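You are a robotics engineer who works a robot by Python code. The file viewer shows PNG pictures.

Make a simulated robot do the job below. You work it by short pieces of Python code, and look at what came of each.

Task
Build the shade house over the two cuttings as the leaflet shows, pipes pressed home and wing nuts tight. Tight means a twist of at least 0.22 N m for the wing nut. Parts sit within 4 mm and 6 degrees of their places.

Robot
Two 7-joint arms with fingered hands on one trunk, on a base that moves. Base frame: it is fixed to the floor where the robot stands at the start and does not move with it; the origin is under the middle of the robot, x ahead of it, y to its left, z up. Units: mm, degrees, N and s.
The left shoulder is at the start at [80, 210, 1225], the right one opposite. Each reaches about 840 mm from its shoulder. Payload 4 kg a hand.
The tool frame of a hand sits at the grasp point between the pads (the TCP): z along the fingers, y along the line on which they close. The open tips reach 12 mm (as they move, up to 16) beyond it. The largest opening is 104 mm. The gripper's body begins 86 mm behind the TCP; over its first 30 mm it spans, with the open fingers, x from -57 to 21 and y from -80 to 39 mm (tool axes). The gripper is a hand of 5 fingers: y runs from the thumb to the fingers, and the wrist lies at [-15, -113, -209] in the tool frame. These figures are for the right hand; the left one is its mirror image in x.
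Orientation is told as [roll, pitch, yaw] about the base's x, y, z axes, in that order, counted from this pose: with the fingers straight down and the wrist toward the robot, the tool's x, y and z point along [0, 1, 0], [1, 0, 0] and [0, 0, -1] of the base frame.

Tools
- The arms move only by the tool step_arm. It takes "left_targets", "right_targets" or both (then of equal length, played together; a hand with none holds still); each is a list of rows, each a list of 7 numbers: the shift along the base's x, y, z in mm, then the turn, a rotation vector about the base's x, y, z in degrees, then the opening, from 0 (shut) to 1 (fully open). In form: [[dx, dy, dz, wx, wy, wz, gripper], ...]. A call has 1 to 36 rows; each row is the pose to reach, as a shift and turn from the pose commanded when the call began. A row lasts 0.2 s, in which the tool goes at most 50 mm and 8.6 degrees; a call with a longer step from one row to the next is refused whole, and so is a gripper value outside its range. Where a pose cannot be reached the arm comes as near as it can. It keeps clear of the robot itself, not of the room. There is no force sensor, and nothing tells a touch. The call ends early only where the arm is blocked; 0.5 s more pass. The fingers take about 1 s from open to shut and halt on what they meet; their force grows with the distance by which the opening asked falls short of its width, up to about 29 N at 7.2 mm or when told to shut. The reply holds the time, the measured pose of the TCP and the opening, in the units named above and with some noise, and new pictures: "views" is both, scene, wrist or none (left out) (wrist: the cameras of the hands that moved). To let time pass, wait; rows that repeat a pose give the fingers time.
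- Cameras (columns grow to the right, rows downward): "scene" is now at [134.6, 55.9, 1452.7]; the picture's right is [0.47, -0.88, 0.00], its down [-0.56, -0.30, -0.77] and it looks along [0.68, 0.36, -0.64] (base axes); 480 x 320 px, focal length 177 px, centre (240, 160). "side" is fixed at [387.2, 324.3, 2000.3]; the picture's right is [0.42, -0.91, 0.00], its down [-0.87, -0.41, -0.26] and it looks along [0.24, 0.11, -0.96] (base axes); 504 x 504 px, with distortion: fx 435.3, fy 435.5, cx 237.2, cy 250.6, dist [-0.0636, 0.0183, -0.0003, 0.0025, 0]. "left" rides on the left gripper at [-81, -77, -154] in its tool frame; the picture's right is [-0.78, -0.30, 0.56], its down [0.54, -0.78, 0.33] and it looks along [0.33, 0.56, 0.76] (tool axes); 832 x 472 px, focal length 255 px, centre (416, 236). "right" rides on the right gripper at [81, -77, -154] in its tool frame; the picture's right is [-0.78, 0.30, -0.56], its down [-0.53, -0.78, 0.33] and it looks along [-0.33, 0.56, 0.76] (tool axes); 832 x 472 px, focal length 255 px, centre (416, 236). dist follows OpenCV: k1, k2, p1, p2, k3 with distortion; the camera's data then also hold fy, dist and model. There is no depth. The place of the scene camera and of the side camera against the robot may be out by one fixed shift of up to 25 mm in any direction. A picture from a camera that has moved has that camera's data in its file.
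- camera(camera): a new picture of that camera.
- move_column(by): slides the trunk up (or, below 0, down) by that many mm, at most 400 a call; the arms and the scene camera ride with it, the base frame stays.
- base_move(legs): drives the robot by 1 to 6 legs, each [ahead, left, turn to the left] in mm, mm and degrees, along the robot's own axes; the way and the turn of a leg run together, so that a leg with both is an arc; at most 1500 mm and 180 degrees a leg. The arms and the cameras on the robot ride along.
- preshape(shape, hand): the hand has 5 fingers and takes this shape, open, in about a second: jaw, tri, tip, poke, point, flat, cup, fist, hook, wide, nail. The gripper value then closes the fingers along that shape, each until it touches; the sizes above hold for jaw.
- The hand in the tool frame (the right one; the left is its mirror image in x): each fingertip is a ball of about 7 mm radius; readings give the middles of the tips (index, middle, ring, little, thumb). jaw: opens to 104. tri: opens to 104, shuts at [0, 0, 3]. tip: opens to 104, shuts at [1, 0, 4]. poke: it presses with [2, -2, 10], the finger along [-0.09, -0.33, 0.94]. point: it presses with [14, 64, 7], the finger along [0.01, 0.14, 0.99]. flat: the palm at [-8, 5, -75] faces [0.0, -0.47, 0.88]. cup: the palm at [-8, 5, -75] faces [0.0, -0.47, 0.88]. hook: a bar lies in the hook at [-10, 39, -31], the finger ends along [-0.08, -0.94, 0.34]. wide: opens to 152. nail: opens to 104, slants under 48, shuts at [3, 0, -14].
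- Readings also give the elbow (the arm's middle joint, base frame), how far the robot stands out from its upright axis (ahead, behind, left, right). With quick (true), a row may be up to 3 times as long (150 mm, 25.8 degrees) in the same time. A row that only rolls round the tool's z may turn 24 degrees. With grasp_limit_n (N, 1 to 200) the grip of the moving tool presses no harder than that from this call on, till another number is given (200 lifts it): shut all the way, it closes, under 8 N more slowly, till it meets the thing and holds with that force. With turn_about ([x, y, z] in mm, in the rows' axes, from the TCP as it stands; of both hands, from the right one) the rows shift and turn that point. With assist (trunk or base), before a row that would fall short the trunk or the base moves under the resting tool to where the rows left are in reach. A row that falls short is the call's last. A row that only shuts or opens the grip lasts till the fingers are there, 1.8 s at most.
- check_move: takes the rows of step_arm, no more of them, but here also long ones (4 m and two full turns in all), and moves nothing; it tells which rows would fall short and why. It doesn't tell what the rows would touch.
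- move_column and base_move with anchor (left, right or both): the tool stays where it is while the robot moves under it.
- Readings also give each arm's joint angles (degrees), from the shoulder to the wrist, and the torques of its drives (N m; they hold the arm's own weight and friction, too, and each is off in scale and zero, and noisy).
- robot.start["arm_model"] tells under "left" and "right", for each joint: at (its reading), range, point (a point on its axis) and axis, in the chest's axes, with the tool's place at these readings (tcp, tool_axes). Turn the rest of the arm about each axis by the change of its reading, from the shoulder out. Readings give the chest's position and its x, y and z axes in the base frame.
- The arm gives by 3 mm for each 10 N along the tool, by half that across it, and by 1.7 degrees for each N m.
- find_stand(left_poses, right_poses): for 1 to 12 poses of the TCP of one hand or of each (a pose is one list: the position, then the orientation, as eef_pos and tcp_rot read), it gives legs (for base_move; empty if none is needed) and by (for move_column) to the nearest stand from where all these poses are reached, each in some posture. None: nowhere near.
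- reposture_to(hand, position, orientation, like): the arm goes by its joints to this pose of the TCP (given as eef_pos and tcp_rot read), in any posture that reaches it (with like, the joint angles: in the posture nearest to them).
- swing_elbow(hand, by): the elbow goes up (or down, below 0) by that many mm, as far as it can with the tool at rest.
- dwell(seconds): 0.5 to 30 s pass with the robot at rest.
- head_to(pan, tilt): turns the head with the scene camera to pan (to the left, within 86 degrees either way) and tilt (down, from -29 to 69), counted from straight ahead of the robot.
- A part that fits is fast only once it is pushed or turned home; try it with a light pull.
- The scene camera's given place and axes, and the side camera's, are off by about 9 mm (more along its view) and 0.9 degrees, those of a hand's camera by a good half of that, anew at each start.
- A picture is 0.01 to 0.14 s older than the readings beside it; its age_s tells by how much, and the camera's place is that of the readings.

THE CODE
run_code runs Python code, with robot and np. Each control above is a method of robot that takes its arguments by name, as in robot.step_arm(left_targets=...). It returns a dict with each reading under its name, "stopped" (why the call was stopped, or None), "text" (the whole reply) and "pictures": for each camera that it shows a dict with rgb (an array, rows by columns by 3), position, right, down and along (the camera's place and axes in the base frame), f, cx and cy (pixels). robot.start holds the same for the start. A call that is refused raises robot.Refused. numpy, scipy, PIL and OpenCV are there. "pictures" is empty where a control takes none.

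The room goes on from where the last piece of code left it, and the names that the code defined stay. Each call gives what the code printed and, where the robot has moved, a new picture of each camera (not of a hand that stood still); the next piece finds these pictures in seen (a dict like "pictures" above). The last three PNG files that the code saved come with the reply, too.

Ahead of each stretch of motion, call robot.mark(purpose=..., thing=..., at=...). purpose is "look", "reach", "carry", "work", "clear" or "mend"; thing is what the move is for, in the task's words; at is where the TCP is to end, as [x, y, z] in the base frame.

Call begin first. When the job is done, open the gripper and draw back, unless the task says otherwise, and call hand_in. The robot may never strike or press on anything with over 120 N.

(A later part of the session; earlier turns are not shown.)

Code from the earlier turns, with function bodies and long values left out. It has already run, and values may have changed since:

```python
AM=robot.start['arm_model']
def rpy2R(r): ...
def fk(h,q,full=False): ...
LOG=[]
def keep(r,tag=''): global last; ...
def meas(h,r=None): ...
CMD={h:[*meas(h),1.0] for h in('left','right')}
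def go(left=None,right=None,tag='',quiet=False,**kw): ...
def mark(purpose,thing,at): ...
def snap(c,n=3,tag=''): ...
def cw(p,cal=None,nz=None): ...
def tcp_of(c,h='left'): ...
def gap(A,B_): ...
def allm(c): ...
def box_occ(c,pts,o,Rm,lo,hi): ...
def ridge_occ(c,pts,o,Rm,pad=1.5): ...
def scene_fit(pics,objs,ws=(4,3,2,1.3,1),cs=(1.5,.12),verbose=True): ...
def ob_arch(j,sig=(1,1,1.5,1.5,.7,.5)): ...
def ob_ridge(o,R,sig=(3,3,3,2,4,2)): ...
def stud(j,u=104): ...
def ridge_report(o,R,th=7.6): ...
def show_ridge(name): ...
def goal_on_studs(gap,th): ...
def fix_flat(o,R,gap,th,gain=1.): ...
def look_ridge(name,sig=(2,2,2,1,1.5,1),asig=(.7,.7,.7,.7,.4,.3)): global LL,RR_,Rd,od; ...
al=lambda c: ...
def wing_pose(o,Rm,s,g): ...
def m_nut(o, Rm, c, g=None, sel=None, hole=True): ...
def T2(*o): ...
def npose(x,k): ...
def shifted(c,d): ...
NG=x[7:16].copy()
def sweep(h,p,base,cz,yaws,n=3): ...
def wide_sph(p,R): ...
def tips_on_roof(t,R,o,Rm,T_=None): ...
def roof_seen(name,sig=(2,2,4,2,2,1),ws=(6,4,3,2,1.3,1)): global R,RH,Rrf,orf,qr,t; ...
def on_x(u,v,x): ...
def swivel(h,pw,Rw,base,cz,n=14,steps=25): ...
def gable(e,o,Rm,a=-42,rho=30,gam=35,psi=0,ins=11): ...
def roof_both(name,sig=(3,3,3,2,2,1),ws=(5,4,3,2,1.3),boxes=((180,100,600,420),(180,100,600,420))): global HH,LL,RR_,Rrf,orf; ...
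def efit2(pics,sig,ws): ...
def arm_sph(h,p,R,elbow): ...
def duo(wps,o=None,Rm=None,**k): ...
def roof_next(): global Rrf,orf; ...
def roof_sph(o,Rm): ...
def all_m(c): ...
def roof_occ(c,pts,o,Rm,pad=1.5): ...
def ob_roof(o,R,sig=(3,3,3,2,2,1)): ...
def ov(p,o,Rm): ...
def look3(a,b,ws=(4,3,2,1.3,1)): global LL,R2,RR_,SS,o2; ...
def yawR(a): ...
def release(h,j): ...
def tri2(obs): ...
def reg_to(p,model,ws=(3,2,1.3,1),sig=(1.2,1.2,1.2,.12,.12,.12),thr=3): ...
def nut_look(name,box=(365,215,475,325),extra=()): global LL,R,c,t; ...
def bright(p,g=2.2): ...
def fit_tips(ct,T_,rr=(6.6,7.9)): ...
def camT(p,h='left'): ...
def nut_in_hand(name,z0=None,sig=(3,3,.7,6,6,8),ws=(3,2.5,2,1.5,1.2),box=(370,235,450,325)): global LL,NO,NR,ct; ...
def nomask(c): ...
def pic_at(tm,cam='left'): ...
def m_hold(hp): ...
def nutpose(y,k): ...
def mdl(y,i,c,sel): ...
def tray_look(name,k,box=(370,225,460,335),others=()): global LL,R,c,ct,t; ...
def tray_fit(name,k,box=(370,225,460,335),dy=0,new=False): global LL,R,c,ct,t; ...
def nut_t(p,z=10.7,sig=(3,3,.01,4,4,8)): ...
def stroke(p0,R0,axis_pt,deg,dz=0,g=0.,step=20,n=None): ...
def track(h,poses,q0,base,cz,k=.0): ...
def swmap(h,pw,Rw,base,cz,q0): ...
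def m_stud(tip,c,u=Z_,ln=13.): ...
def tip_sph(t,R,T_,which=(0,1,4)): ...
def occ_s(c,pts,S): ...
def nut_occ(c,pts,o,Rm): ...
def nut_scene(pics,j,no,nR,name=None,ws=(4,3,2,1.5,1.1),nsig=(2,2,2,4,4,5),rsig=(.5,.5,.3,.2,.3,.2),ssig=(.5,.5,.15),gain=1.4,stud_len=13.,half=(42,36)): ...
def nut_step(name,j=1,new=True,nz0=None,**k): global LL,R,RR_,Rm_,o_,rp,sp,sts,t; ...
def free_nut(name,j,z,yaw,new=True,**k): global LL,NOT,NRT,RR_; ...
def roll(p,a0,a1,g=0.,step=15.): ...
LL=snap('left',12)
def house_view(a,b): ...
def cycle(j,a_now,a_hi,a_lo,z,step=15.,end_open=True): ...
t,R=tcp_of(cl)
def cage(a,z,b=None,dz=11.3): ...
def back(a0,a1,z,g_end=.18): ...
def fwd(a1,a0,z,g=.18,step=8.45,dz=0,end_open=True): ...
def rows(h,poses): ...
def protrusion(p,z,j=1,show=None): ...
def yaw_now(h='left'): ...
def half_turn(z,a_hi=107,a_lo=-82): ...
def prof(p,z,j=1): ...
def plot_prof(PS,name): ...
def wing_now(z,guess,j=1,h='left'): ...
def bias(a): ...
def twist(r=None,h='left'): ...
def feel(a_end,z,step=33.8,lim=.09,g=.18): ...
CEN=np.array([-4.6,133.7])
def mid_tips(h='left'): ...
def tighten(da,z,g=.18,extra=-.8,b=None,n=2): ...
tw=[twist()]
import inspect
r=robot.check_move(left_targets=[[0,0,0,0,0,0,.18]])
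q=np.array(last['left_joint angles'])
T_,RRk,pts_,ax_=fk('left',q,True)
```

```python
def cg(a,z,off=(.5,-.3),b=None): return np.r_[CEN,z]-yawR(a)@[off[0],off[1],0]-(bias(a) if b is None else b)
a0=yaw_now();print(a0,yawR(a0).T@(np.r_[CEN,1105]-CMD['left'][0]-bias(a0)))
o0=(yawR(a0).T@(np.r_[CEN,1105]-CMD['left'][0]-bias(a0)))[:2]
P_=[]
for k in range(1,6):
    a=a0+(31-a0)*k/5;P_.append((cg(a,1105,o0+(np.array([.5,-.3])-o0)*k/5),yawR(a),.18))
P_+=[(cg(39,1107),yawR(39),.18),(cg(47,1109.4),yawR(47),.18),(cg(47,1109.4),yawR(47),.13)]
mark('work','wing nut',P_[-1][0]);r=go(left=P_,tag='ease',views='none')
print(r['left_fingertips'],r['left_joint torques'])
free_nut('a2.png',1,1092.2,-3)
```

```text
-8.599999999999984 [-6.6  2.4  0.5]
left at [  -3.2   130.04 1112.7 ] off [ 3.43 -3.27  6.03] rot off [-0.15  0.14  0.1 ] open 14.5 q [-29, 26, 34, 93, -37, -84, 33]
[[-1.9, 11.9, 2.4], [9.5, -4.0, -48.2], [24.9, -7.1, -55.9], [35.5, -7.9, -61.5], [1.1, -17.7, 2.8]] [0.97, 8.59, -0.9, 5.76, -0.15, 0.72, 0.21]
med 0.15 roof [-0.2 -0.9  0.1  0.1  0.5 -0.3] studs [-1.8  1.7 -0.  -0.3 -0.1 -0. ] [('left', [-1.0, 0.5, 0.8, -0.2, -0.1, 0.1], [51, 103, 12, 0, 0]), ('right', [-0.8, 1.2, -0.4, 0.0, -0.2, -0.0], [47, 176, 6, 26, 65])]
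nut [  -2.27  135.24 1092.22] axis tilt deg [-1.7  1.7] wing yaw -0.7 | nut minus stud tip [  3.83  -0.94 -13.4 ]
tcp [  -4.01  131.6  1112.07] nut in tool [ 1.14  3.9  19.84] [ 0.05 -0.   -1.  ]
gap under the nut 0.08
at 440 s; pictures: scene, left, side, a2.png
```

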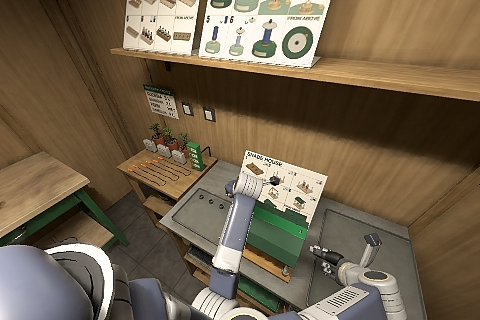

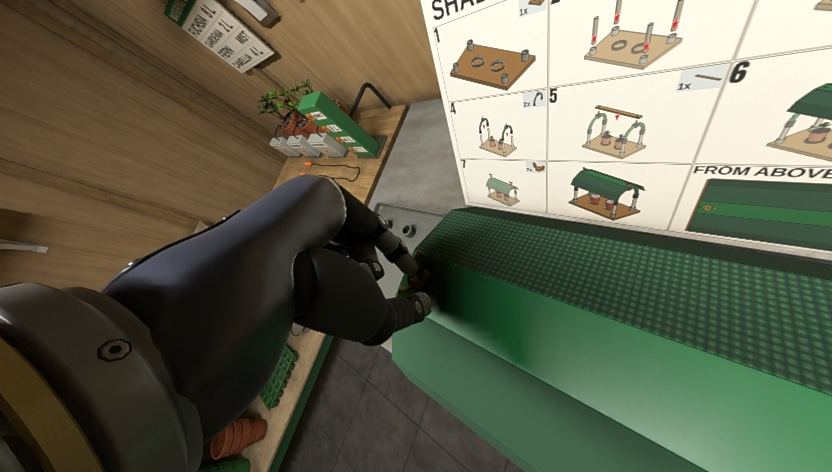

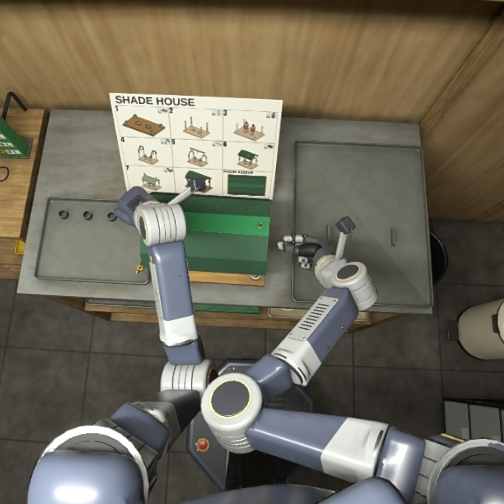

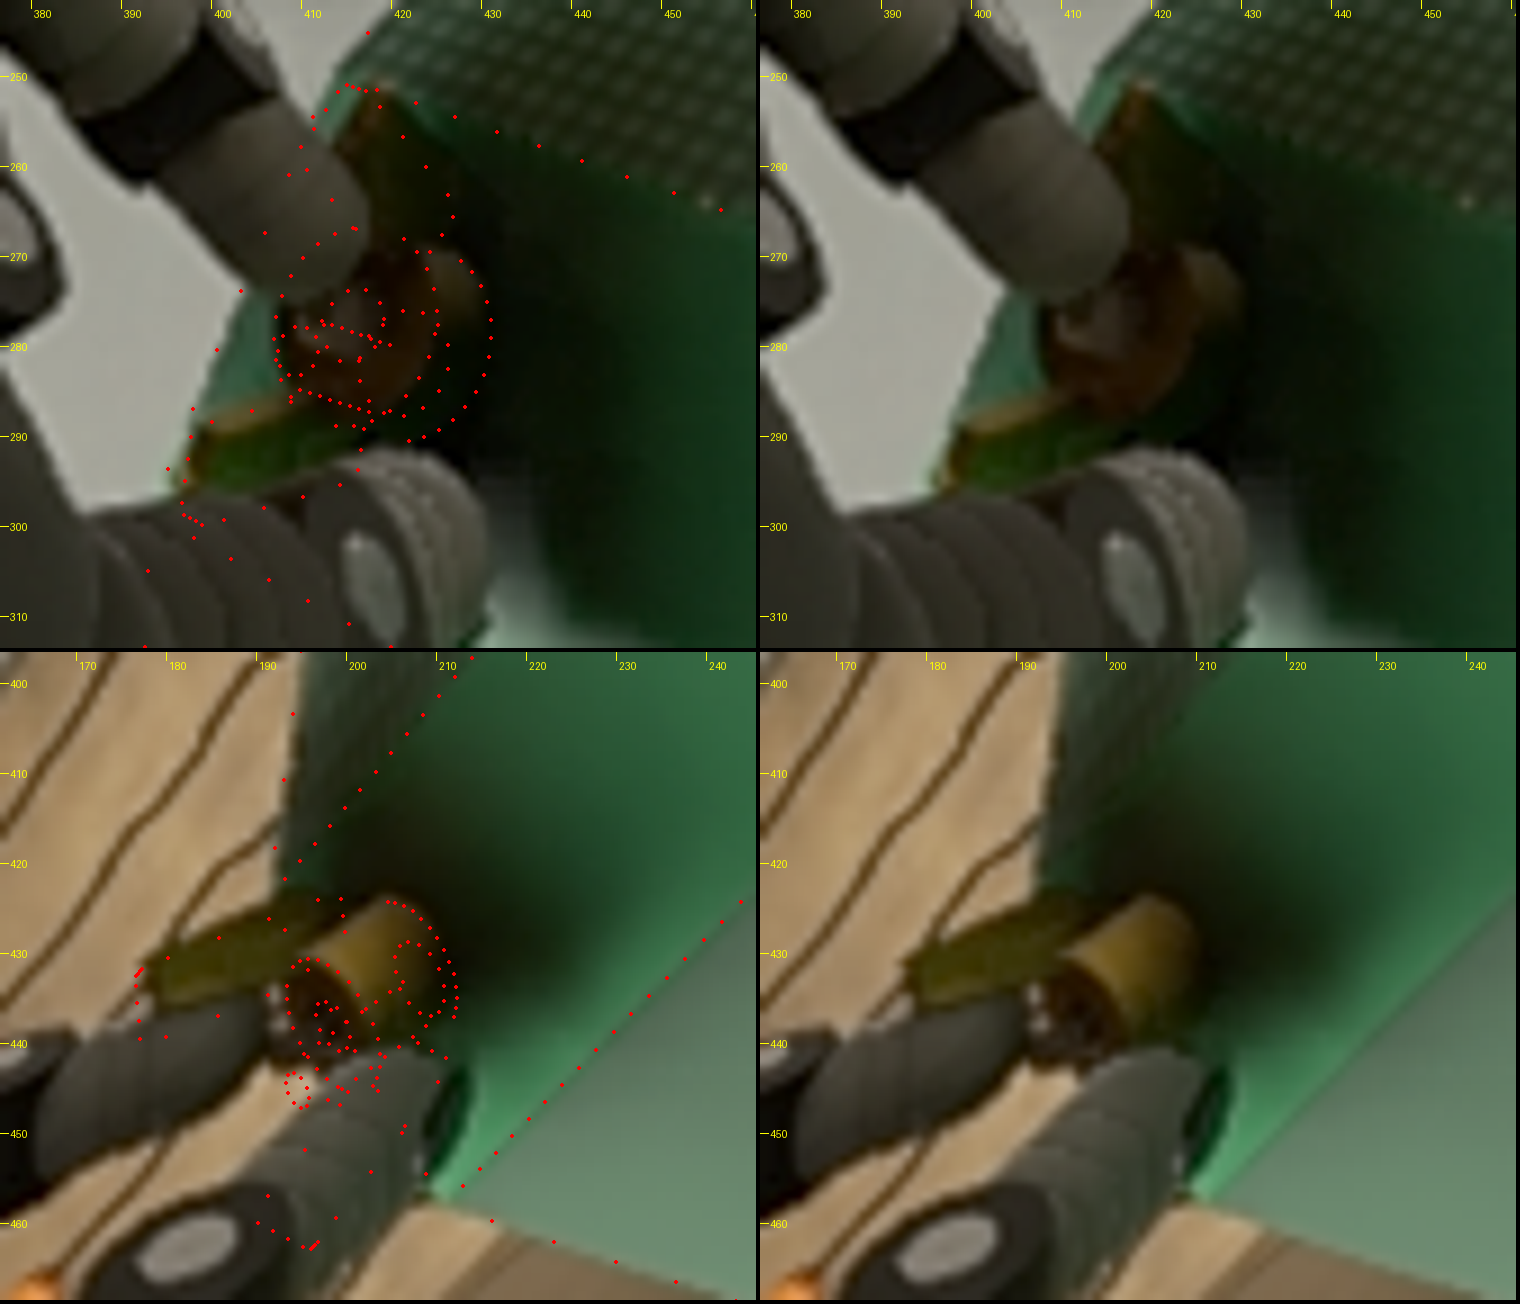

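```python
seenT=set()
for p in LOG[-150:]:
    rd=p['rd']
    if rd.get('left_shape')=='tip' and rd['time'] not in seenT:
        seenT.add(rd['time']);print(p['tag'],rd['time'],rd['left_eef_pos'],rd['left_opening'],rd['left_fingertips'],rd['chest position'])
print(last['text'])
```

```text
pre n1b 293.9 [426.7, 825.3, 885.1] 24.2 [[-0.4, 20.8, 3.4], [8.7, -3.2, -46.8], [24.7, -5.9, -55.7], [36.6, -7.9, -61.7], [0.0, -20.1, 2.6]] [214.6, 188.7, 1298.5]
at n1 295.1 [429.4, 823.7, 867.7] 24.5 [[-0.5, 18.8, 5.3], [8.7, -3.2, -46.8], [24.7, -5.9, -55.7], [36.6, -7.9, -61.7], [-0.6, -21.0, 3.0]] [214.6, 188.6, 1298.5]
close n1 296.4 [427.0, 823.5, 868.1] 19.7 [[-0.8, 14.7, 2.9], [8.2, -4.3, -52.6], [24.9, -6.6, -60.0], [36.1, -8.1, -67.0], [0.0, -14.0, 2.0]] [214.6, 188.6, 1298.8]
lift n1 297.9 [425.3, 824.5, 903.2] 0.1 [[-0.7, 6.2, 5.1], [8.5, -4.2, -47.2], [25.0, -7.2, -55.3], [36.2, -8.2, -62.6], [0.0, -6.0, 3.4]] [214.6, 188.7, 1298.8]
regrip 331.4 [594.8, 640.5, 1106.5] 25.9 [[0.3, 20.4, 3.7], [9.1, -3.7, -47.7], [25.5, -7.8, -54.7], [36.4, -7.0, -63.0], [0.2, -20.5, 3.3]] [216.4, 189.0, 1458.4]
turn2 335.0 [597.3, 641.1, 1105.9] 12.5 [[-0.5, 9.3, 3.1], [7.7, -1.1, -58.4], [25.1, -3.9, -64.4], [36.2, -5.5, -70.8], [-2.2, -12.3, 1.7]] [214.6, 189.0, 1458.2]
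open 337.3 [598.2, 642.1, 1106.7] 46.1 [[0.3, 30.4, 4.1], [9.1, -4.4, -48.0], [25.0, -6.7, -55.9], [36.5, -8.2, -62.0], [-0.6, -31.7, 3.2]] [214.9, 188.8, 1458.2]
turn3a 342.0 [593.5, 640.7, 1117.9] 18.2 [[0.6, 14.6, 2.9], [8.9, -4.3, -47.1], [25.6, -7.0, -55.4], [35.5, -8.5, -60.6], [0.0, -16.9, 2.9]] [214.6, 188.2, 1458.1]
reset 346.1 [594.7, 641.3, 1106.9] 31.3 [[-0.4, 20.5, 3.9], [8.9, -4.3, -47.1], [25.6, -7.0, -55.4], [36.6, -8.7, -62.2], [0.5, -21.6, 2.6]] [216.3, 188.5, 1458.5]
turn4 349.2 [595.6, 642.0, 1108.5] 18.0 [[0.2, 15.2, 3.1], [9.1, -4.2, -48.4], [25.0, -6.9, -56.8], [35.8, -7.7, -63.2], [-1.3, -15.6, 2.6]] [216.1, 188.3, 1458.9]
turn4b 352.2 [594.0, 642.4, 1106.7] 47.0 [[0.6, 30.7, 3.7], [9.1, -3.5, -47.7], [25.2, -7.1, -55.0], [36.0, -7.9, -61.9], [-0.3, -30.8, 2.6]] [216.4, 188.4, 1459.2]
back 356.9 [597.4, 642.0, 1106.8] 16.2 [[-0.4, 13.5, 3.7], [8.6, -3.3, -51.4], [23.7, -6.8, -59.1], [36.7, -7.9, -64.6], [0.1, -15.9, 2.8]] [215.8, 188.5, 1458.9]
turn5 363.6 [593.1, 642.6, 1105.0] 47.3 [[0.0, 30.7, 4.4], [8.7, -4.4, -47.1], [24.7, -6.9, -55.1], [36.8, -7.8, -61.9], [0.3, -32.3, 3.3]] [215.7, 189.3, 1457.9]
fwd 373.1 [594.0, 642.0, 1107.3] 49.7 [[0.4, 32.1, 4.1], [8.4, -4.3, -47.0], [24.7, -6.9, -55.1], [36.8, -7.8, -61.9], [0.1, -32.8, 3.4]] [216.7, 189.2, 1457.2]
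fwd 382.8 [593.4, 640.6, 1106.5] 49.5 [[0.9, 33.0, 3.0], [8.5, -3.8, -47.9], [25.3, -7.0, -56.5], [36.8, -8.2, -61.7], [-1.0, -32.9, 2.4]] [216.4, 189.7, 1457.6]
fwd 392.4 [593.6, 642.1, 1108.4] 49.1 [[-0.2, 30.8, 3.9], [8.5, -3.8, -47.9], [25.3, -7.0, -56.5], [36.8, -7.8, -63.1], [0.2, -32.5, 2.4]] [216.2, 190.1, 1457.8]
fwd 402.4 [594.2, 641.6, 1107.5] 46.4 [[-0.5, 30.4, 4.7], [9.1, -3.4, -46.3], [25.1, -7.2, -56.8], [36.3, -8.3, -62.0], [0.3, -31.6, 3.0]] [215.6, 189.2, 1458.5]
fwd 411.6 [594.1, 642.4, 1106.1] 11.8 [[-0.4, 14.1, 4.8], [7.4, -3.3, -48.8], [25.2, -5.7, -57.5], [36.3, -8.0, -63.1], [-1.3, -15.6, 3.1]] [216.6, 188.5, 1459.3]
feel 418.2 [595.7, 642.0, 1106.0] 18.6 [[-1.3, 15.6, 3.4], [7.8, -4.0, -49.0], [24.6, -6.2, -57.3], [36.3, -8.5, -63.5], [-1.0, -15.8, 3.0]] [216.2, 188.0, 1459.5]
feel 419.5 [595.4, 641.6, 1106.1] 18.5 [[0.1, 16.2, 3.9], [7.8, -4.0, -49.0], [24.6, -6.2, -57.3], [36.3, -8.5, -63.5], [-2.3, -16.1, 2.9]] [215.6, 188.5, 1459.6]
feel 421.3 [593.4, 640.3, 1105.5] 18.5 [[0.1, 16.2, 3.9], [7.8, -4.0, -49.0], [24.6, -6.2, -57.3], [36.3, -8.5, -63.5], [-1.0, -15.0, 3.2]] [215.9, 188.7, 1459.6]
feel 422.4 [594.1, 641.5, 1105.8] 18.1 [[-0.4, 16.9, 3.6], [7.8, -4.0, -49.0], [24.6, -6.2, -57.3], [36.3, -8.5, -63.5], [-1.0, -15.0, 3.2]] [216.7, 189.5, 1458.6]
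feel 423.5 [592.0, 640.7, 1106.2] 18.2 [[0.2, 15.7, 3.3], [7.8, -4.0, -49.0], [24.6, -6.2, -57.3], [36.3, -8.5, -63.5], [-0.5, -16.7, 3.0]] [217.0, 189.8, 1458.6]
feel 424.5 [593.3, 642.0, 1106.1] 18.2 [[0.2, 15.7, 3.3], [7.8, -4.0, -49.0], [24.6, -6.2, -57.3], [36.3, -8.5, -63.5], [-1.7, -17.5, 2.9]] [217.0, 189.6, 1458.5]
feel 430.5 [596.0, 639.6, 1106.9] 17.7 [[-0.5, 14.9, 4.3], [8.4, -4.3, -51.1], [25.5, -6.4, -58.4], [36.4, -7.9, -63.7], [-2.6, -14.1, 1.7]] [214.7, 190.0, 1458.6]
feel 431.8 [594.4, 641.3, 1107.7] 17.7 [[-0.3, 16.9, 4.1], [7.7, -4.0, -49.1], [25.5, -6.4, -58.4], [35.6, -6.9, -64.5], [-5.3, -13.5, 1.6]] [214.3, 189.7, 1457.1]
tighten 432.9 [591.5, 639.9, 1105.4] 18.7 [[-0.7, 16.2, 3.7], [8.6, -3.1, -54.0], [25.3, -7.0, -62.0], [35.5, -6.2, -67.3], [-6.3, -12.7, 2.2]] [214.5, 188.6, 1457.4]
tighten 434.0 [590.6, 642.6, 1106.7] 17.5 [[-0.9, 16.9, 3.8], [8.0, -4.0, -54.3], [24.8, -6.5, -60.8], [36.8, -7.1, -67.1], [-8.9, -12.7, 2.3]] [214.6, 188.8, 1457.4]
tighten 435.1 [588.4, 643.9, 1105.6] 18.5 [[-0.9, 16.9, 3.8], [9.1, -3.7, -53.8], [24.8, -6.5, -60.8], [36.5, -6.8, -65.5], [-11.5, -12.1, 1.7]] [215.0, 188.6, 1457.4]
tighten 436.2 [587.7, 646.6, 1105.9] 17.7 [[-0.1, 15.8, 4.1], [9.1, -3.7, -53.8], [24.8, -6.5, -60.8], [35.6, -6.7, -67.2], [-11.8, -12.8, 2.3]] [214.5, 188.9, 1457.4]
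 437.2 [587.8, 646.6, 1105.8] 18.6 [[-0.3, 15.8, 3.6], [8.2, -4.3, -54.2], [25.9, -6.8, -61.7], [36.5, -7.3, -67.9], [-11.4, -14.3, 1.5]] [214.6, 189.0, 1457.4]
 440.3 [597.2, 637.6, 1112.7] 14.5 [[-1.9, 11.9, 2.4], [9.5, -4.0, -48.2], [24.9, -7.1, -55.9], [35.5, -7.9, -61.5], [1.1, -17.7, 2.8]] [214.4, 186.6, 1457.7]
time: 440.3
left_eef_pos: [597.2, 637.6, 1112.7]
left_tcp_rot: [0.0, 0.2, 69.4]
left_opening: 14.5
left_shape: tip
left_fingertips: [[-1.9, 11.9, 2.4], [9.5, -4.0, -48.2], [24.9, -7.1, -55.9], [35.5, -7.9, -61.5], [1.1, -17.7, 2.8]]
left_joint angles: [-28.7, 26.4, 34.2, 92.7, -37.1, -83.6, 33.3]
left_joint torques: [0.97, 8.59, -0.9, 5.76, -0.15, 0.72, 0.21]
left_elbow: [318.9, 387.7, 1180.7]
right_eef_pos: [671.7, 342.5, 1085.3]
right_tcp_rot: [47.2, 43.8, -29.2]
right_opening: 10.8
right_shape: tri
right_fingertips: [[9.0, 12.6, 4.4], [-9.0, 12.9, 4.5], [-25.8, -6.8, -55.0], [-36.0, -7.4, -61.9], [-0.5, -13.3, 3.4]]
right_joint angles: [-72.2, 64.0, 115.0, 101.6, -20.3, -66.0, 30.6]
right_joint torques: [0.06, 10.57, -4.99, 2.56, 0.67, 0.18, -0.2]
right_elbow: [326.0, 296.4, 1338.4]
left joints allow a turn about the tool's z of: [220.0, -50.0]
trunk travel left (down, up): [-833.0, 7.0]
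robot x, y, heading: [211.5, 186.5, 23.5]
stands out: [573.0, 270.0, 322.0, 295.0]
chest position: [214.4, 186.6, 1457.7]
chest axes: [[0.9179, 0.3967, -0.0012], [-0.3967, 0.9179, 0.0007], [0.0014, -0.0002, 1.0]]
head pan, tilt: [27.8, 39.4]
at 440 s; pictures: none, as the robot has not moved
```

```python
print(AM['left']['range'])
seenT=set()
for p in LOG[-150:]:
    rd=p['rd']
    if rd.get('left_shape')=='tip' and rd['time'] not in seenT and rd['time']>330:
        seenT.add(rd['time']);print(p['tag'],rd['time'],meas('left',rd)[0],rd['left_joint angles'],meas('right',rd)[0])
print(CMD['left'][0],bias(47))
c=cw(LL);t_,R_=tcp_of(c)
pr=LL;print(pr['position'],np.array(last['left_eef_pos']), rpy2R(last['left_tcp_rot']).T@(np.array(pr['position'])-last['left_eef_pos']))
for p in LOG[-40:]:
    if p['cam']=='left':
        rd=p['rd'];print(rd['time'],rpy2R(rd['left_tcp_rot']).T@(np.array(p['position'])-rd['left_eef_pos']))
```

```text
[[-107.0, 107.0], [-66.0, 124.0], [-147.0, 147.0], [2.0, 147.0], [-164.0, 164.0], [-115.0, 115.0], [-172.0, 172.0]]
regrip 331.4 [  -4.32  133.63 1106.5 ] [-26.1, 33.9, 28.6, 80.0, -51.5, -96.0, 64.9] [ -44.78 -169.27 1085.8 ]
turn2 335.0 [  -1.77  133.24 1105.9 ] [8.4, 39.0, 21.7, 70.4, 24.3, -106.2, -83.5] [ -44.29 -169.14 1086.3 ]
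open 337.3 [  -0.56  133.82 1106.7 ] [8.3, 39.0, 21.7, 70.4, 24.1, -106.1, -83.3] [ -44.5  -169.38 1086.3 ]
turn3a 342.0 [  -5.44  134.31 1117.9 ] [-18.5, 21.8, 27.0, 97.7, -19.8, -80.5, 12.7] [ -44.99 -169.51 1085.7 ]
reset 346.1 [  -4.1   134.41 1106.9 ] [-26.3, 29.4, 28.7, 86.3, -45.4, -90.4, 51.9] [ -43.69 -169.5  1084.6 ]
turn4 349.2 [  -3.01  134.72 1108.5 ] [-10.4, 22.0, 28.6, 96.1, 2.0, -80.8, -20.3] [ -43.72 -169.05 1084.6 ]
turn4b 352.2 [  -4.33  135.69 1106.7 ] [10.1, 41.5, 20.3, 65.7, 24.6, -109.2, -90.5] [ -43.63 -169.09 1084.6 ]
back 356.9 [  -1.34  134.03 1106.8 ] [-22.2, 49.1, 33.6, 57.1, -61.9, -109.7, 100.2] [ -43.85 -169.65 1084.6 ]
turn5 363.6 [  -5.09  136.22 1105.  ] [11.9, 44.8, 17.2, 59.5, 24.8, -112.6, -99.0] [ -43.76 -169.15 1084.6 ]
fwd 373.1 [  -4.49  135.32 1107.3 ] [11.5, 44.6, 17.5, 60.4, 25.0, -112.5, -98.4] [ -43.59 -169.   1084.5 ]
fwd 382.8 [  -5.57  134.26 1106.5 ] [10.9, 44.6, 18.9, 60.4, 23.9, -112.6, -98.5] [ -43.72 -169.05 1084.5 ]
fwd 392.4 [  -4.82  135.57 1108.4 ] [11.1, 44.7, 18.5, 60.4, 24.2, -112.6, -98.5] [ -43.59 -169.   1084.5 ]
fwd 402.4 [  -4.45  134.88 1107.5 ] [10.6, 45.1, 19.5, 59.9, 23.5, -112.8, -98.9] [ -43.72 -169.05 1084.5 ]
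fwd 411.6 [  -4.24  135.66 1106.1 ] [10.2, 45.0, 20.6, 59.9, 22.5, -112.8, -99.7] [ -43.59 -169.   1084.5 ]
feel 418.2 [  -2.91  134.68 1106.  ] [-29.3, 33.6, 33.8, 81.7, -52.0, -92.2, 59.2] [ -43.82 -169.55 1084.6 ]
feel 419.5 [  -3.34  134.42 1106.1 ] [-25.9, 23.9, 32.8, 94.3, -30.1, -80.9, 25.4] [ -43.85 -169.11 1084.6 ]
feel 421.3 [  -5.69  133.98 1105.5 ] [-15.9, 21.4, 32.8, 97.0, -2.7, -78.9, -14.7] [ -43.72 -169.05 1084.6 ]
feel 422.4 [  -4.58  134.82 1105.8 ] [-4.6, 28.5, 32.8, 88.3, 15.4, -91.5, -54.0] [ -43.31 -168.58 1084.6 ]
feel 423.5 [  -6.83  134.88 1106.2 ] [5.9, 38.2, 26.1, 72.3, 22.0, -106.3, -83.6] [ -43.31 -168.58 1084.7 ]
feel 424.5 [  -5.13  135.59 1106.1 ] [10.2, 44.5, 20.3, 60.8, 23.0, -112.8, -99.4] [ -43.44 -168.63 1084.8 ]
feel 430.5 [  -3.55  132.34 1106.9 ] [-29.0, 36.2, 33.3, 77.6, -55.6, -95.7, 67.4] [ -43.15 -170.04 1085.1 ]
feel 431.8 [  -4.38  134.52 1107.7 ] [-28.5, 26.1, 33.9, 92.0, -37.4, -83.4, 34.6] [ -43.22 -169.69 1085.1 ]
tighten 432.9 [  -7.6   134.33 1105.4 ] [-26.3, 22.9, 34.0, 95.7, -28.2, -80.4, 21.8] [ -42.93 -170.03 1084.9 ]
tighten 434.0 [  -7.4   137.17 1106.7 ] [-21.5, 21.0, 34.3, 98.0, -14.4, -78.3, 2.7] [ -42.85 -169.84 1084.9 ]
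tighten 435.1 [  -8.95  139.21 1105.6 ] [-15.5, 21.6, 34.2, 97.4, -1.6, -79.8, -17.8] [ -42.87 -170.16 1084.9 ]
tighten 436.2 [  -8.57  141.97 1105.9 ] [-10.8, 23.4, 33.8, 94.9, 6.5, -83.0, -32.3] [ -43.04 -169.77 1085.  ]
 437.2 [  -8.48  141.93 1105.8 ] [-10.8, 23.4, 33.8, 94.9, 6.4, -83.0, -32.2] [ -42.91 -169.71 1085.  ]
 440.3 [  -3.2   130.04 1112.7 ] [-28.7, 26.4, 34.2, 92.7, -37.1, -83.6, 33.3] [ -46.24 -171.26 1085.3 ]
[  -6.63  133.3  1106.67] [2.6  0.27 2.73]
[ 646.4  537.5 1266.2] [ 597.2  637.6 1112.7] [ -81.27  -76.92 -153.23]
373.1 [ -79.86  -76.36 -155.14]
382.8 [ -80.56  -76.2  -154.33]
382.8 [ -80.56  -76.2  -154.33]
392.4 [ -81.14  -75.37 -152.84]
392.4 [ -81.14  -75.37 -152.84]
402.4 [ -80.34  -76.69 -154.08]
402.4 [ -80.34  -76.69 -154.08]
402.4 [ -80.34  -76.69 -154.08]
411.6 [ -81.99  -76.86 -154.32]
411.6 [ -81.99  -76.86 -154.32]
418.2 [ -82.13  -77.26 -153.41]
419.5 [ -82.98  -78.68 -152.47]
421.3 [ -82.79  -75.5  -153.08]
422.4 [ -81.83  -76.37 -152.69]
423.5 [ -80.24  -75.15 -153.13]
424.5 [ -81.66  -77.39 -153.29]
424.5 [ -81.66  -77.39 -153.29]
430.5 [ -82.09  -77.3  -153.67]
431.8 [ -81.6   -76.97 -153.84]
431.8 [ -81.6   -76.97 -153.84]
432.9 [ -81.82  -76.93 -153.8 ]
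432.9 [ -81.82  -76.93 -153.8 ]
434.0 [ -81.24  -77.03 -152.86]
435.1 [ -81.35  -77.73 -153.5 ]
435.1 [ -81.35  -77.73 -153.5 ]
436.2 [ -82.43  -75.22 -152.24]
437.2 [ -82.46  -75.13 -152.24]
437.2 [ -82.46  -75.13 -152.24]
440.3 [ -81.27  -76.92 -153.23]
at 440 s; pictures: none, as the robot has not moved
```

```python
CEN=np.array([-3.2,134.7])
p0=CMD['left'][0];pg=cg(36,1108.3,(-.3,-1.5))
mark('work','wing nut',pg)
r=go(left=[((p0+pg)/2,yawR(43),.13),(pg,yawR(36),.13),(pg,yawR(36),.13)],tag='slack',views='none')
print(r['left_fingertips'],r['left_joint torques'])
LL=snap('left',12);RR_=snap('right',16);LL=bright(LL,1.6)
free_nut('a1.png',1,1092.2,-1,new=False)
```

```text
left at [  -1.72  135.48 1108.2 ] off [ 3.3  -0.08  2.72] rot off [-0.08 -0.06  0.1 ] open 13.5 q [-26, 24, 34, 95, -28, -80, 21]
[[0.6, 14.7, 3.4], [9.5, -4.0, -48.2], [25.0, -6.9, -55.6], [35.5, -7.9, -61.5], [0.0, -15.2, 2.3]] [0.86, 8.14, -1.1, 7.38, -0.3, 0.49, 0.24]
med 0.13 roof [-1.2 -0.7  0.2  0.   0.1  0.2] studs [-0.1  1.3 -0.   2.5 -0.8  0. ] [('left', [-0.5, 0.5, 0.6, -0.1, -0.1, 0.1], [48, 120, 13, 0, 0]), ('right', [-0.1, 0.3, -0.1, 0.1, -0.1, 0.0], [44, 172, 7, 13, 61])]
nut [  -4.65  134.89 1092.67] axis tilt deg [-0.1  0.4] wing yaw -6.9 | nut minus stud tip [ -0.25  -0.95 -12.95]
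tcp [  -2.17  136.14 1108.26] nut in tool [ 0.43 -2.77 15.59] [ 0.01  0.   -1.  ]
gap under the nut 0.67
at 442 s; pictures: scene, left, side, a1.png
```

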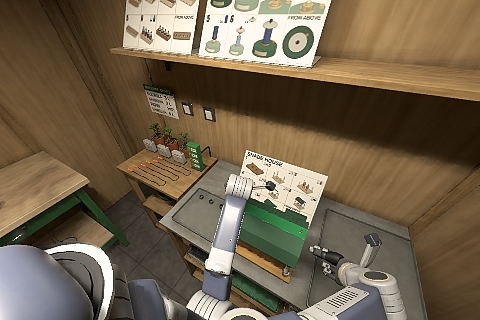

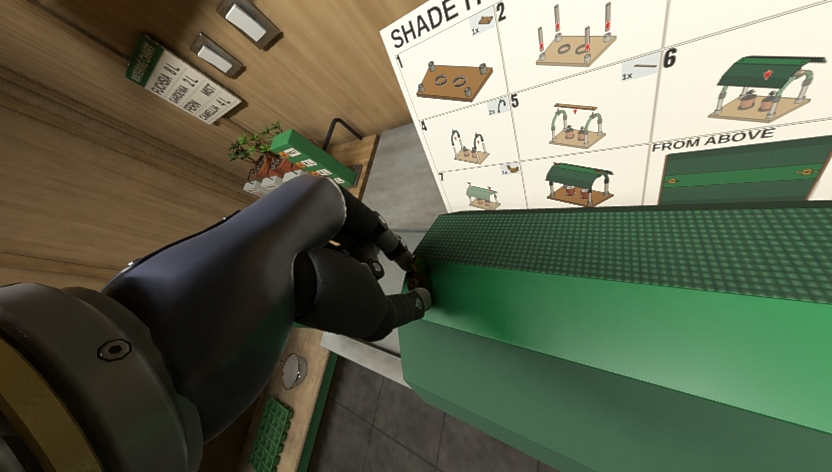

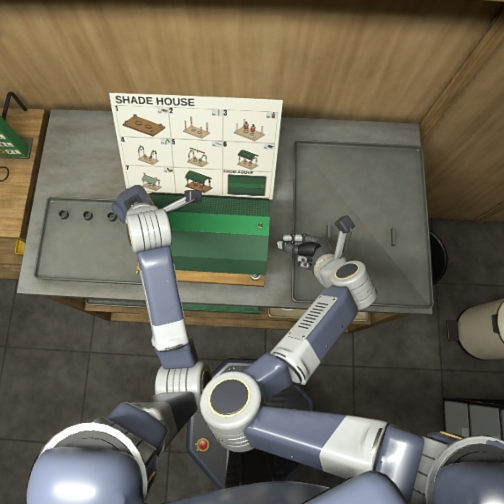

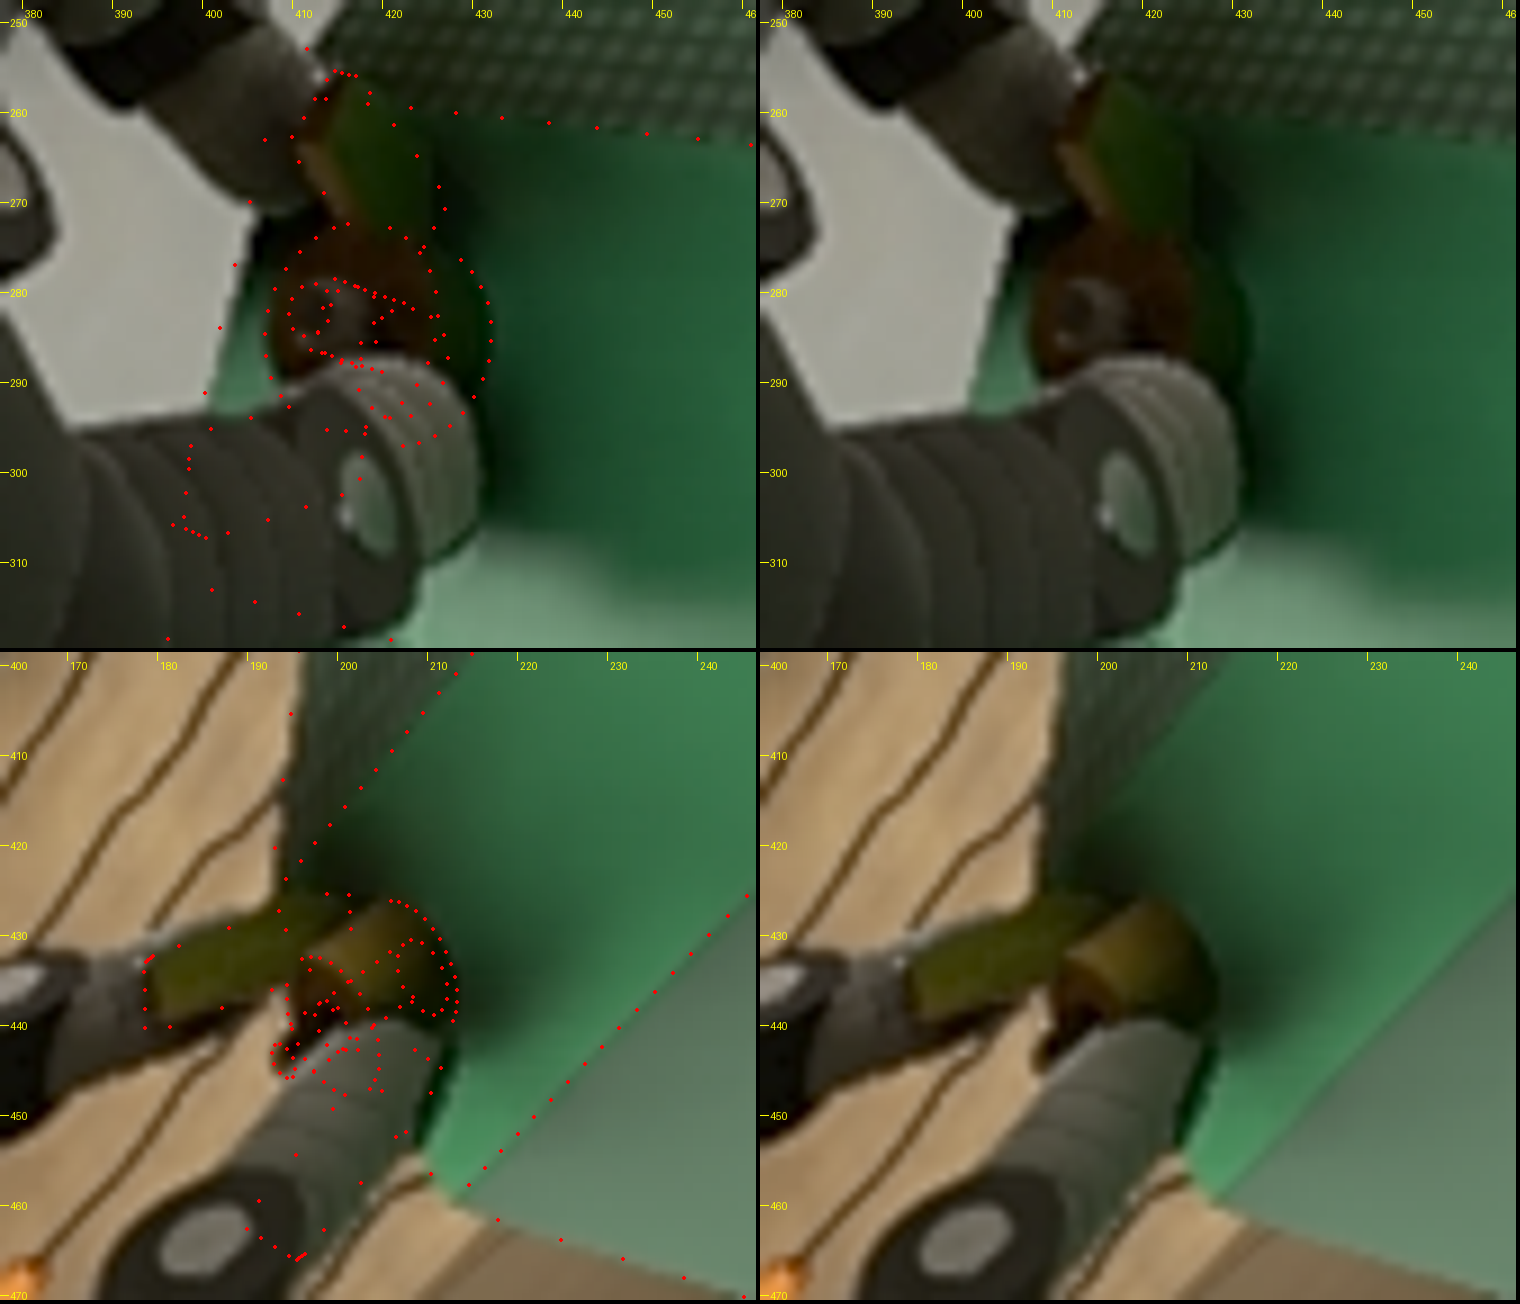

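```python
CEN=np.array([-4.4,134.6])
def defl(lag,r=14.9): return max(0,.575*2*(8.4-r*np.sin(np.radians(lag))))
def twist_to(a1,wing,z,g=.13,oy=-.2,step=8.3,tag='tighten'):
    a0=yaw_now();n=int(np.ceil(abs(a0-a1)/step))
    P_=[(cg(a,z,(.1-defl(a-wing)/2,oy+defl(a-wing)*.09)),yawR(a),g) for a in np.linspace(a0,a1,n+1)[1:]]
    r=go(left=P_+[P_[-1]],tag=tag,quiet=True,views='none')
    print('yaw %.0f planned give %.1f twist %.2f'%(a1,defl(a1-wing),twist()),r['left_opening'],r['left_fingertips'][0],r['left_fingertips'][4],r['left_joint torques'],r['stopped']);return r
mark('work','wing nut',cg(-8,1108.3))
r=twist_to(-10,-6,1108.3)
LL=snap('left',12);RR_=snap('right',16);LL=bright(LL,1.4)
free_nut('a2.png',1,1092.4,-7,new=False)
```

```text
yaw -10 planned give 10.9 twist 0.23 12.0 [-1.0, 10.0, 2.8] [-12.6, -5.7, 1.4] [-0.23, 8.92, -1.01, 6.68, 1.26, 0.0, 0.02] None
med 0.09 roof [-1.6 -1.4 -0.1 -0.1  0.1 -0. ] studs [ 0.4 -0.8 -0.   2.3 -0.6  0. ] [('left', [-0.4, 0.5, -0.3, -0.1, -0.0, 0.1], [10, 129, 0, 0, 0]), ('right', [-0.4, 0.2, -0.2, 0.1, -0.1, -0.0], [32, 175, 4, 11, 62])]
nut [  -4.17  134.95 1092.15] axis tilt deg [-0.4  0. ] wing yaw -7.4 | nut minus stud tip [ -0.27   1.23 -13.47]
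tcp [  -3.92  141.27 1106.65] nut in tool [-6.34  0.79 14.47] [ 0.   -0.01 -1.  ]
gap under the nut 0.65
at 443 s; pictures: scene, left, side, a2.png
```

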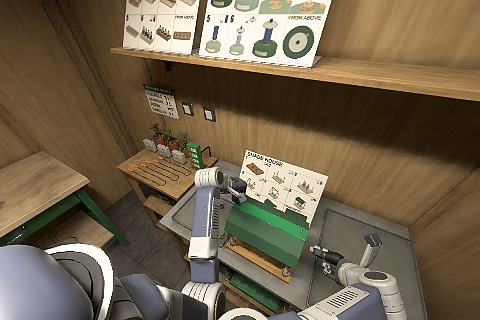

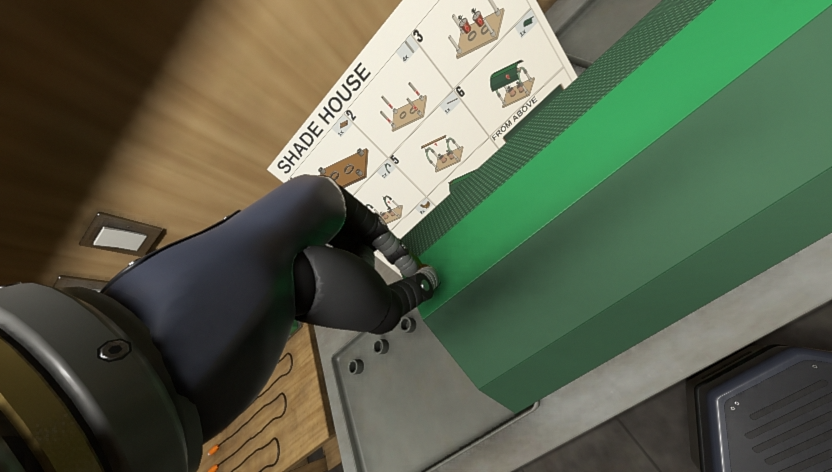

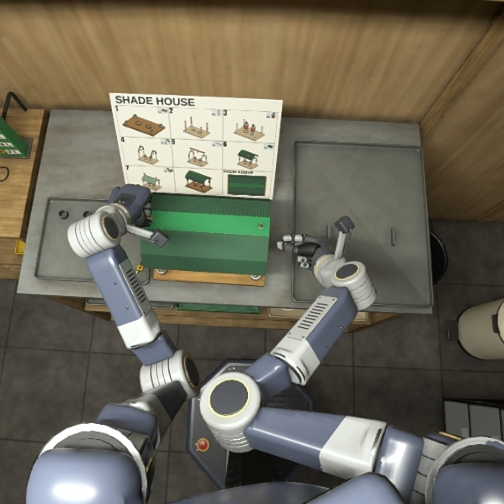

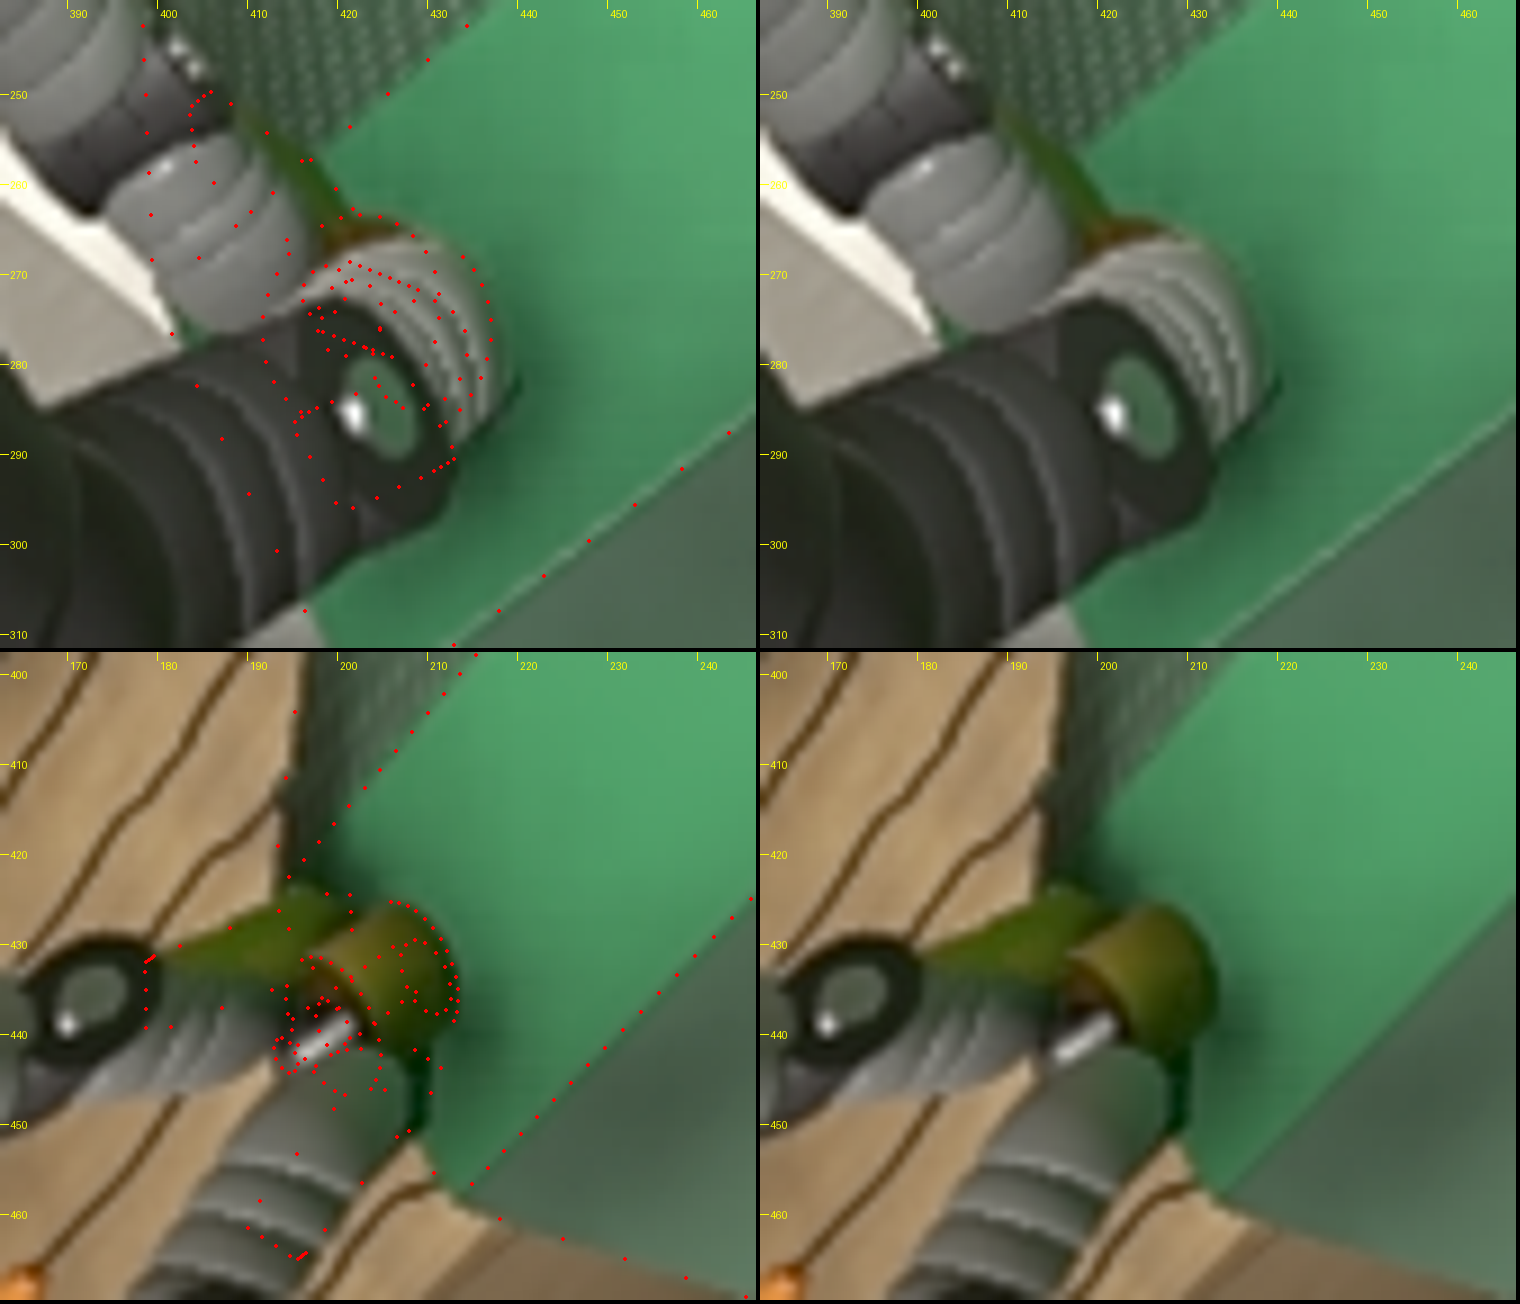

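```python
p0=CMD['left'][0];pg=cg(-14,1108.8,(-6.5,1.3))
mark('work','wing nut',pg)
r=go(left=[(p0,yawR(-10),.17),(p0,yawR(-10),.17),(pg,yawR(-14),.17),(pg,yawR(-14),.17)],tag='tighten',quiet=True,views='none')
print('twist %.2f'%twist(),r['left_opening'],r['left_fingertips'],r['left_joint torques'],r['stopped'])
LL=snap('left',12);RR_=snap('right',16);LL=bright(LL,1.4)
free_nut('a1.png',1,1092.4,-7,new=False)
```

```text
twist -0.02 23.1 [[-0.1, 20.1, 3.7], [7.7, -4.0, -47.1], [24.8, -7.1, -55.1], [37.1, -7.9, -62.0], [2.6, -19.7, 3.5]] [0.74, 9.83, -0.45, 6.01, 1.1, 0.33, 0.22] None
med 0.12 roof [-0.7 -1.3  0.  -0.2  0.2  0.1] studs [ 1.   0.2 -0.   0.4  0.3 -0. ] [('left', [-0.7, -0.6, -0.1, -0.1, -0.1, 0.0], [69, 135, 15, 0, 0]), ('right', [-0.7, 0.6, -0.3, 0.1, -0.0, -0.0], [75, 176, 15, 26, 64])]
nut [  -3.4   134.42 1092.22] axis tilt deg [-1.3 -0.6] wing yaw -10.8 | nut minus stud tip [ -0.09  -0.33 -13.41]
tcp [  -4.62  142.58 1107.59] nut in tool [-7.66  3.25 15.33] [-0.01 -0.03 -1.  ]
gap under the nut 0.81
at 445 s; pictures: scene, left, side, a1.png
```

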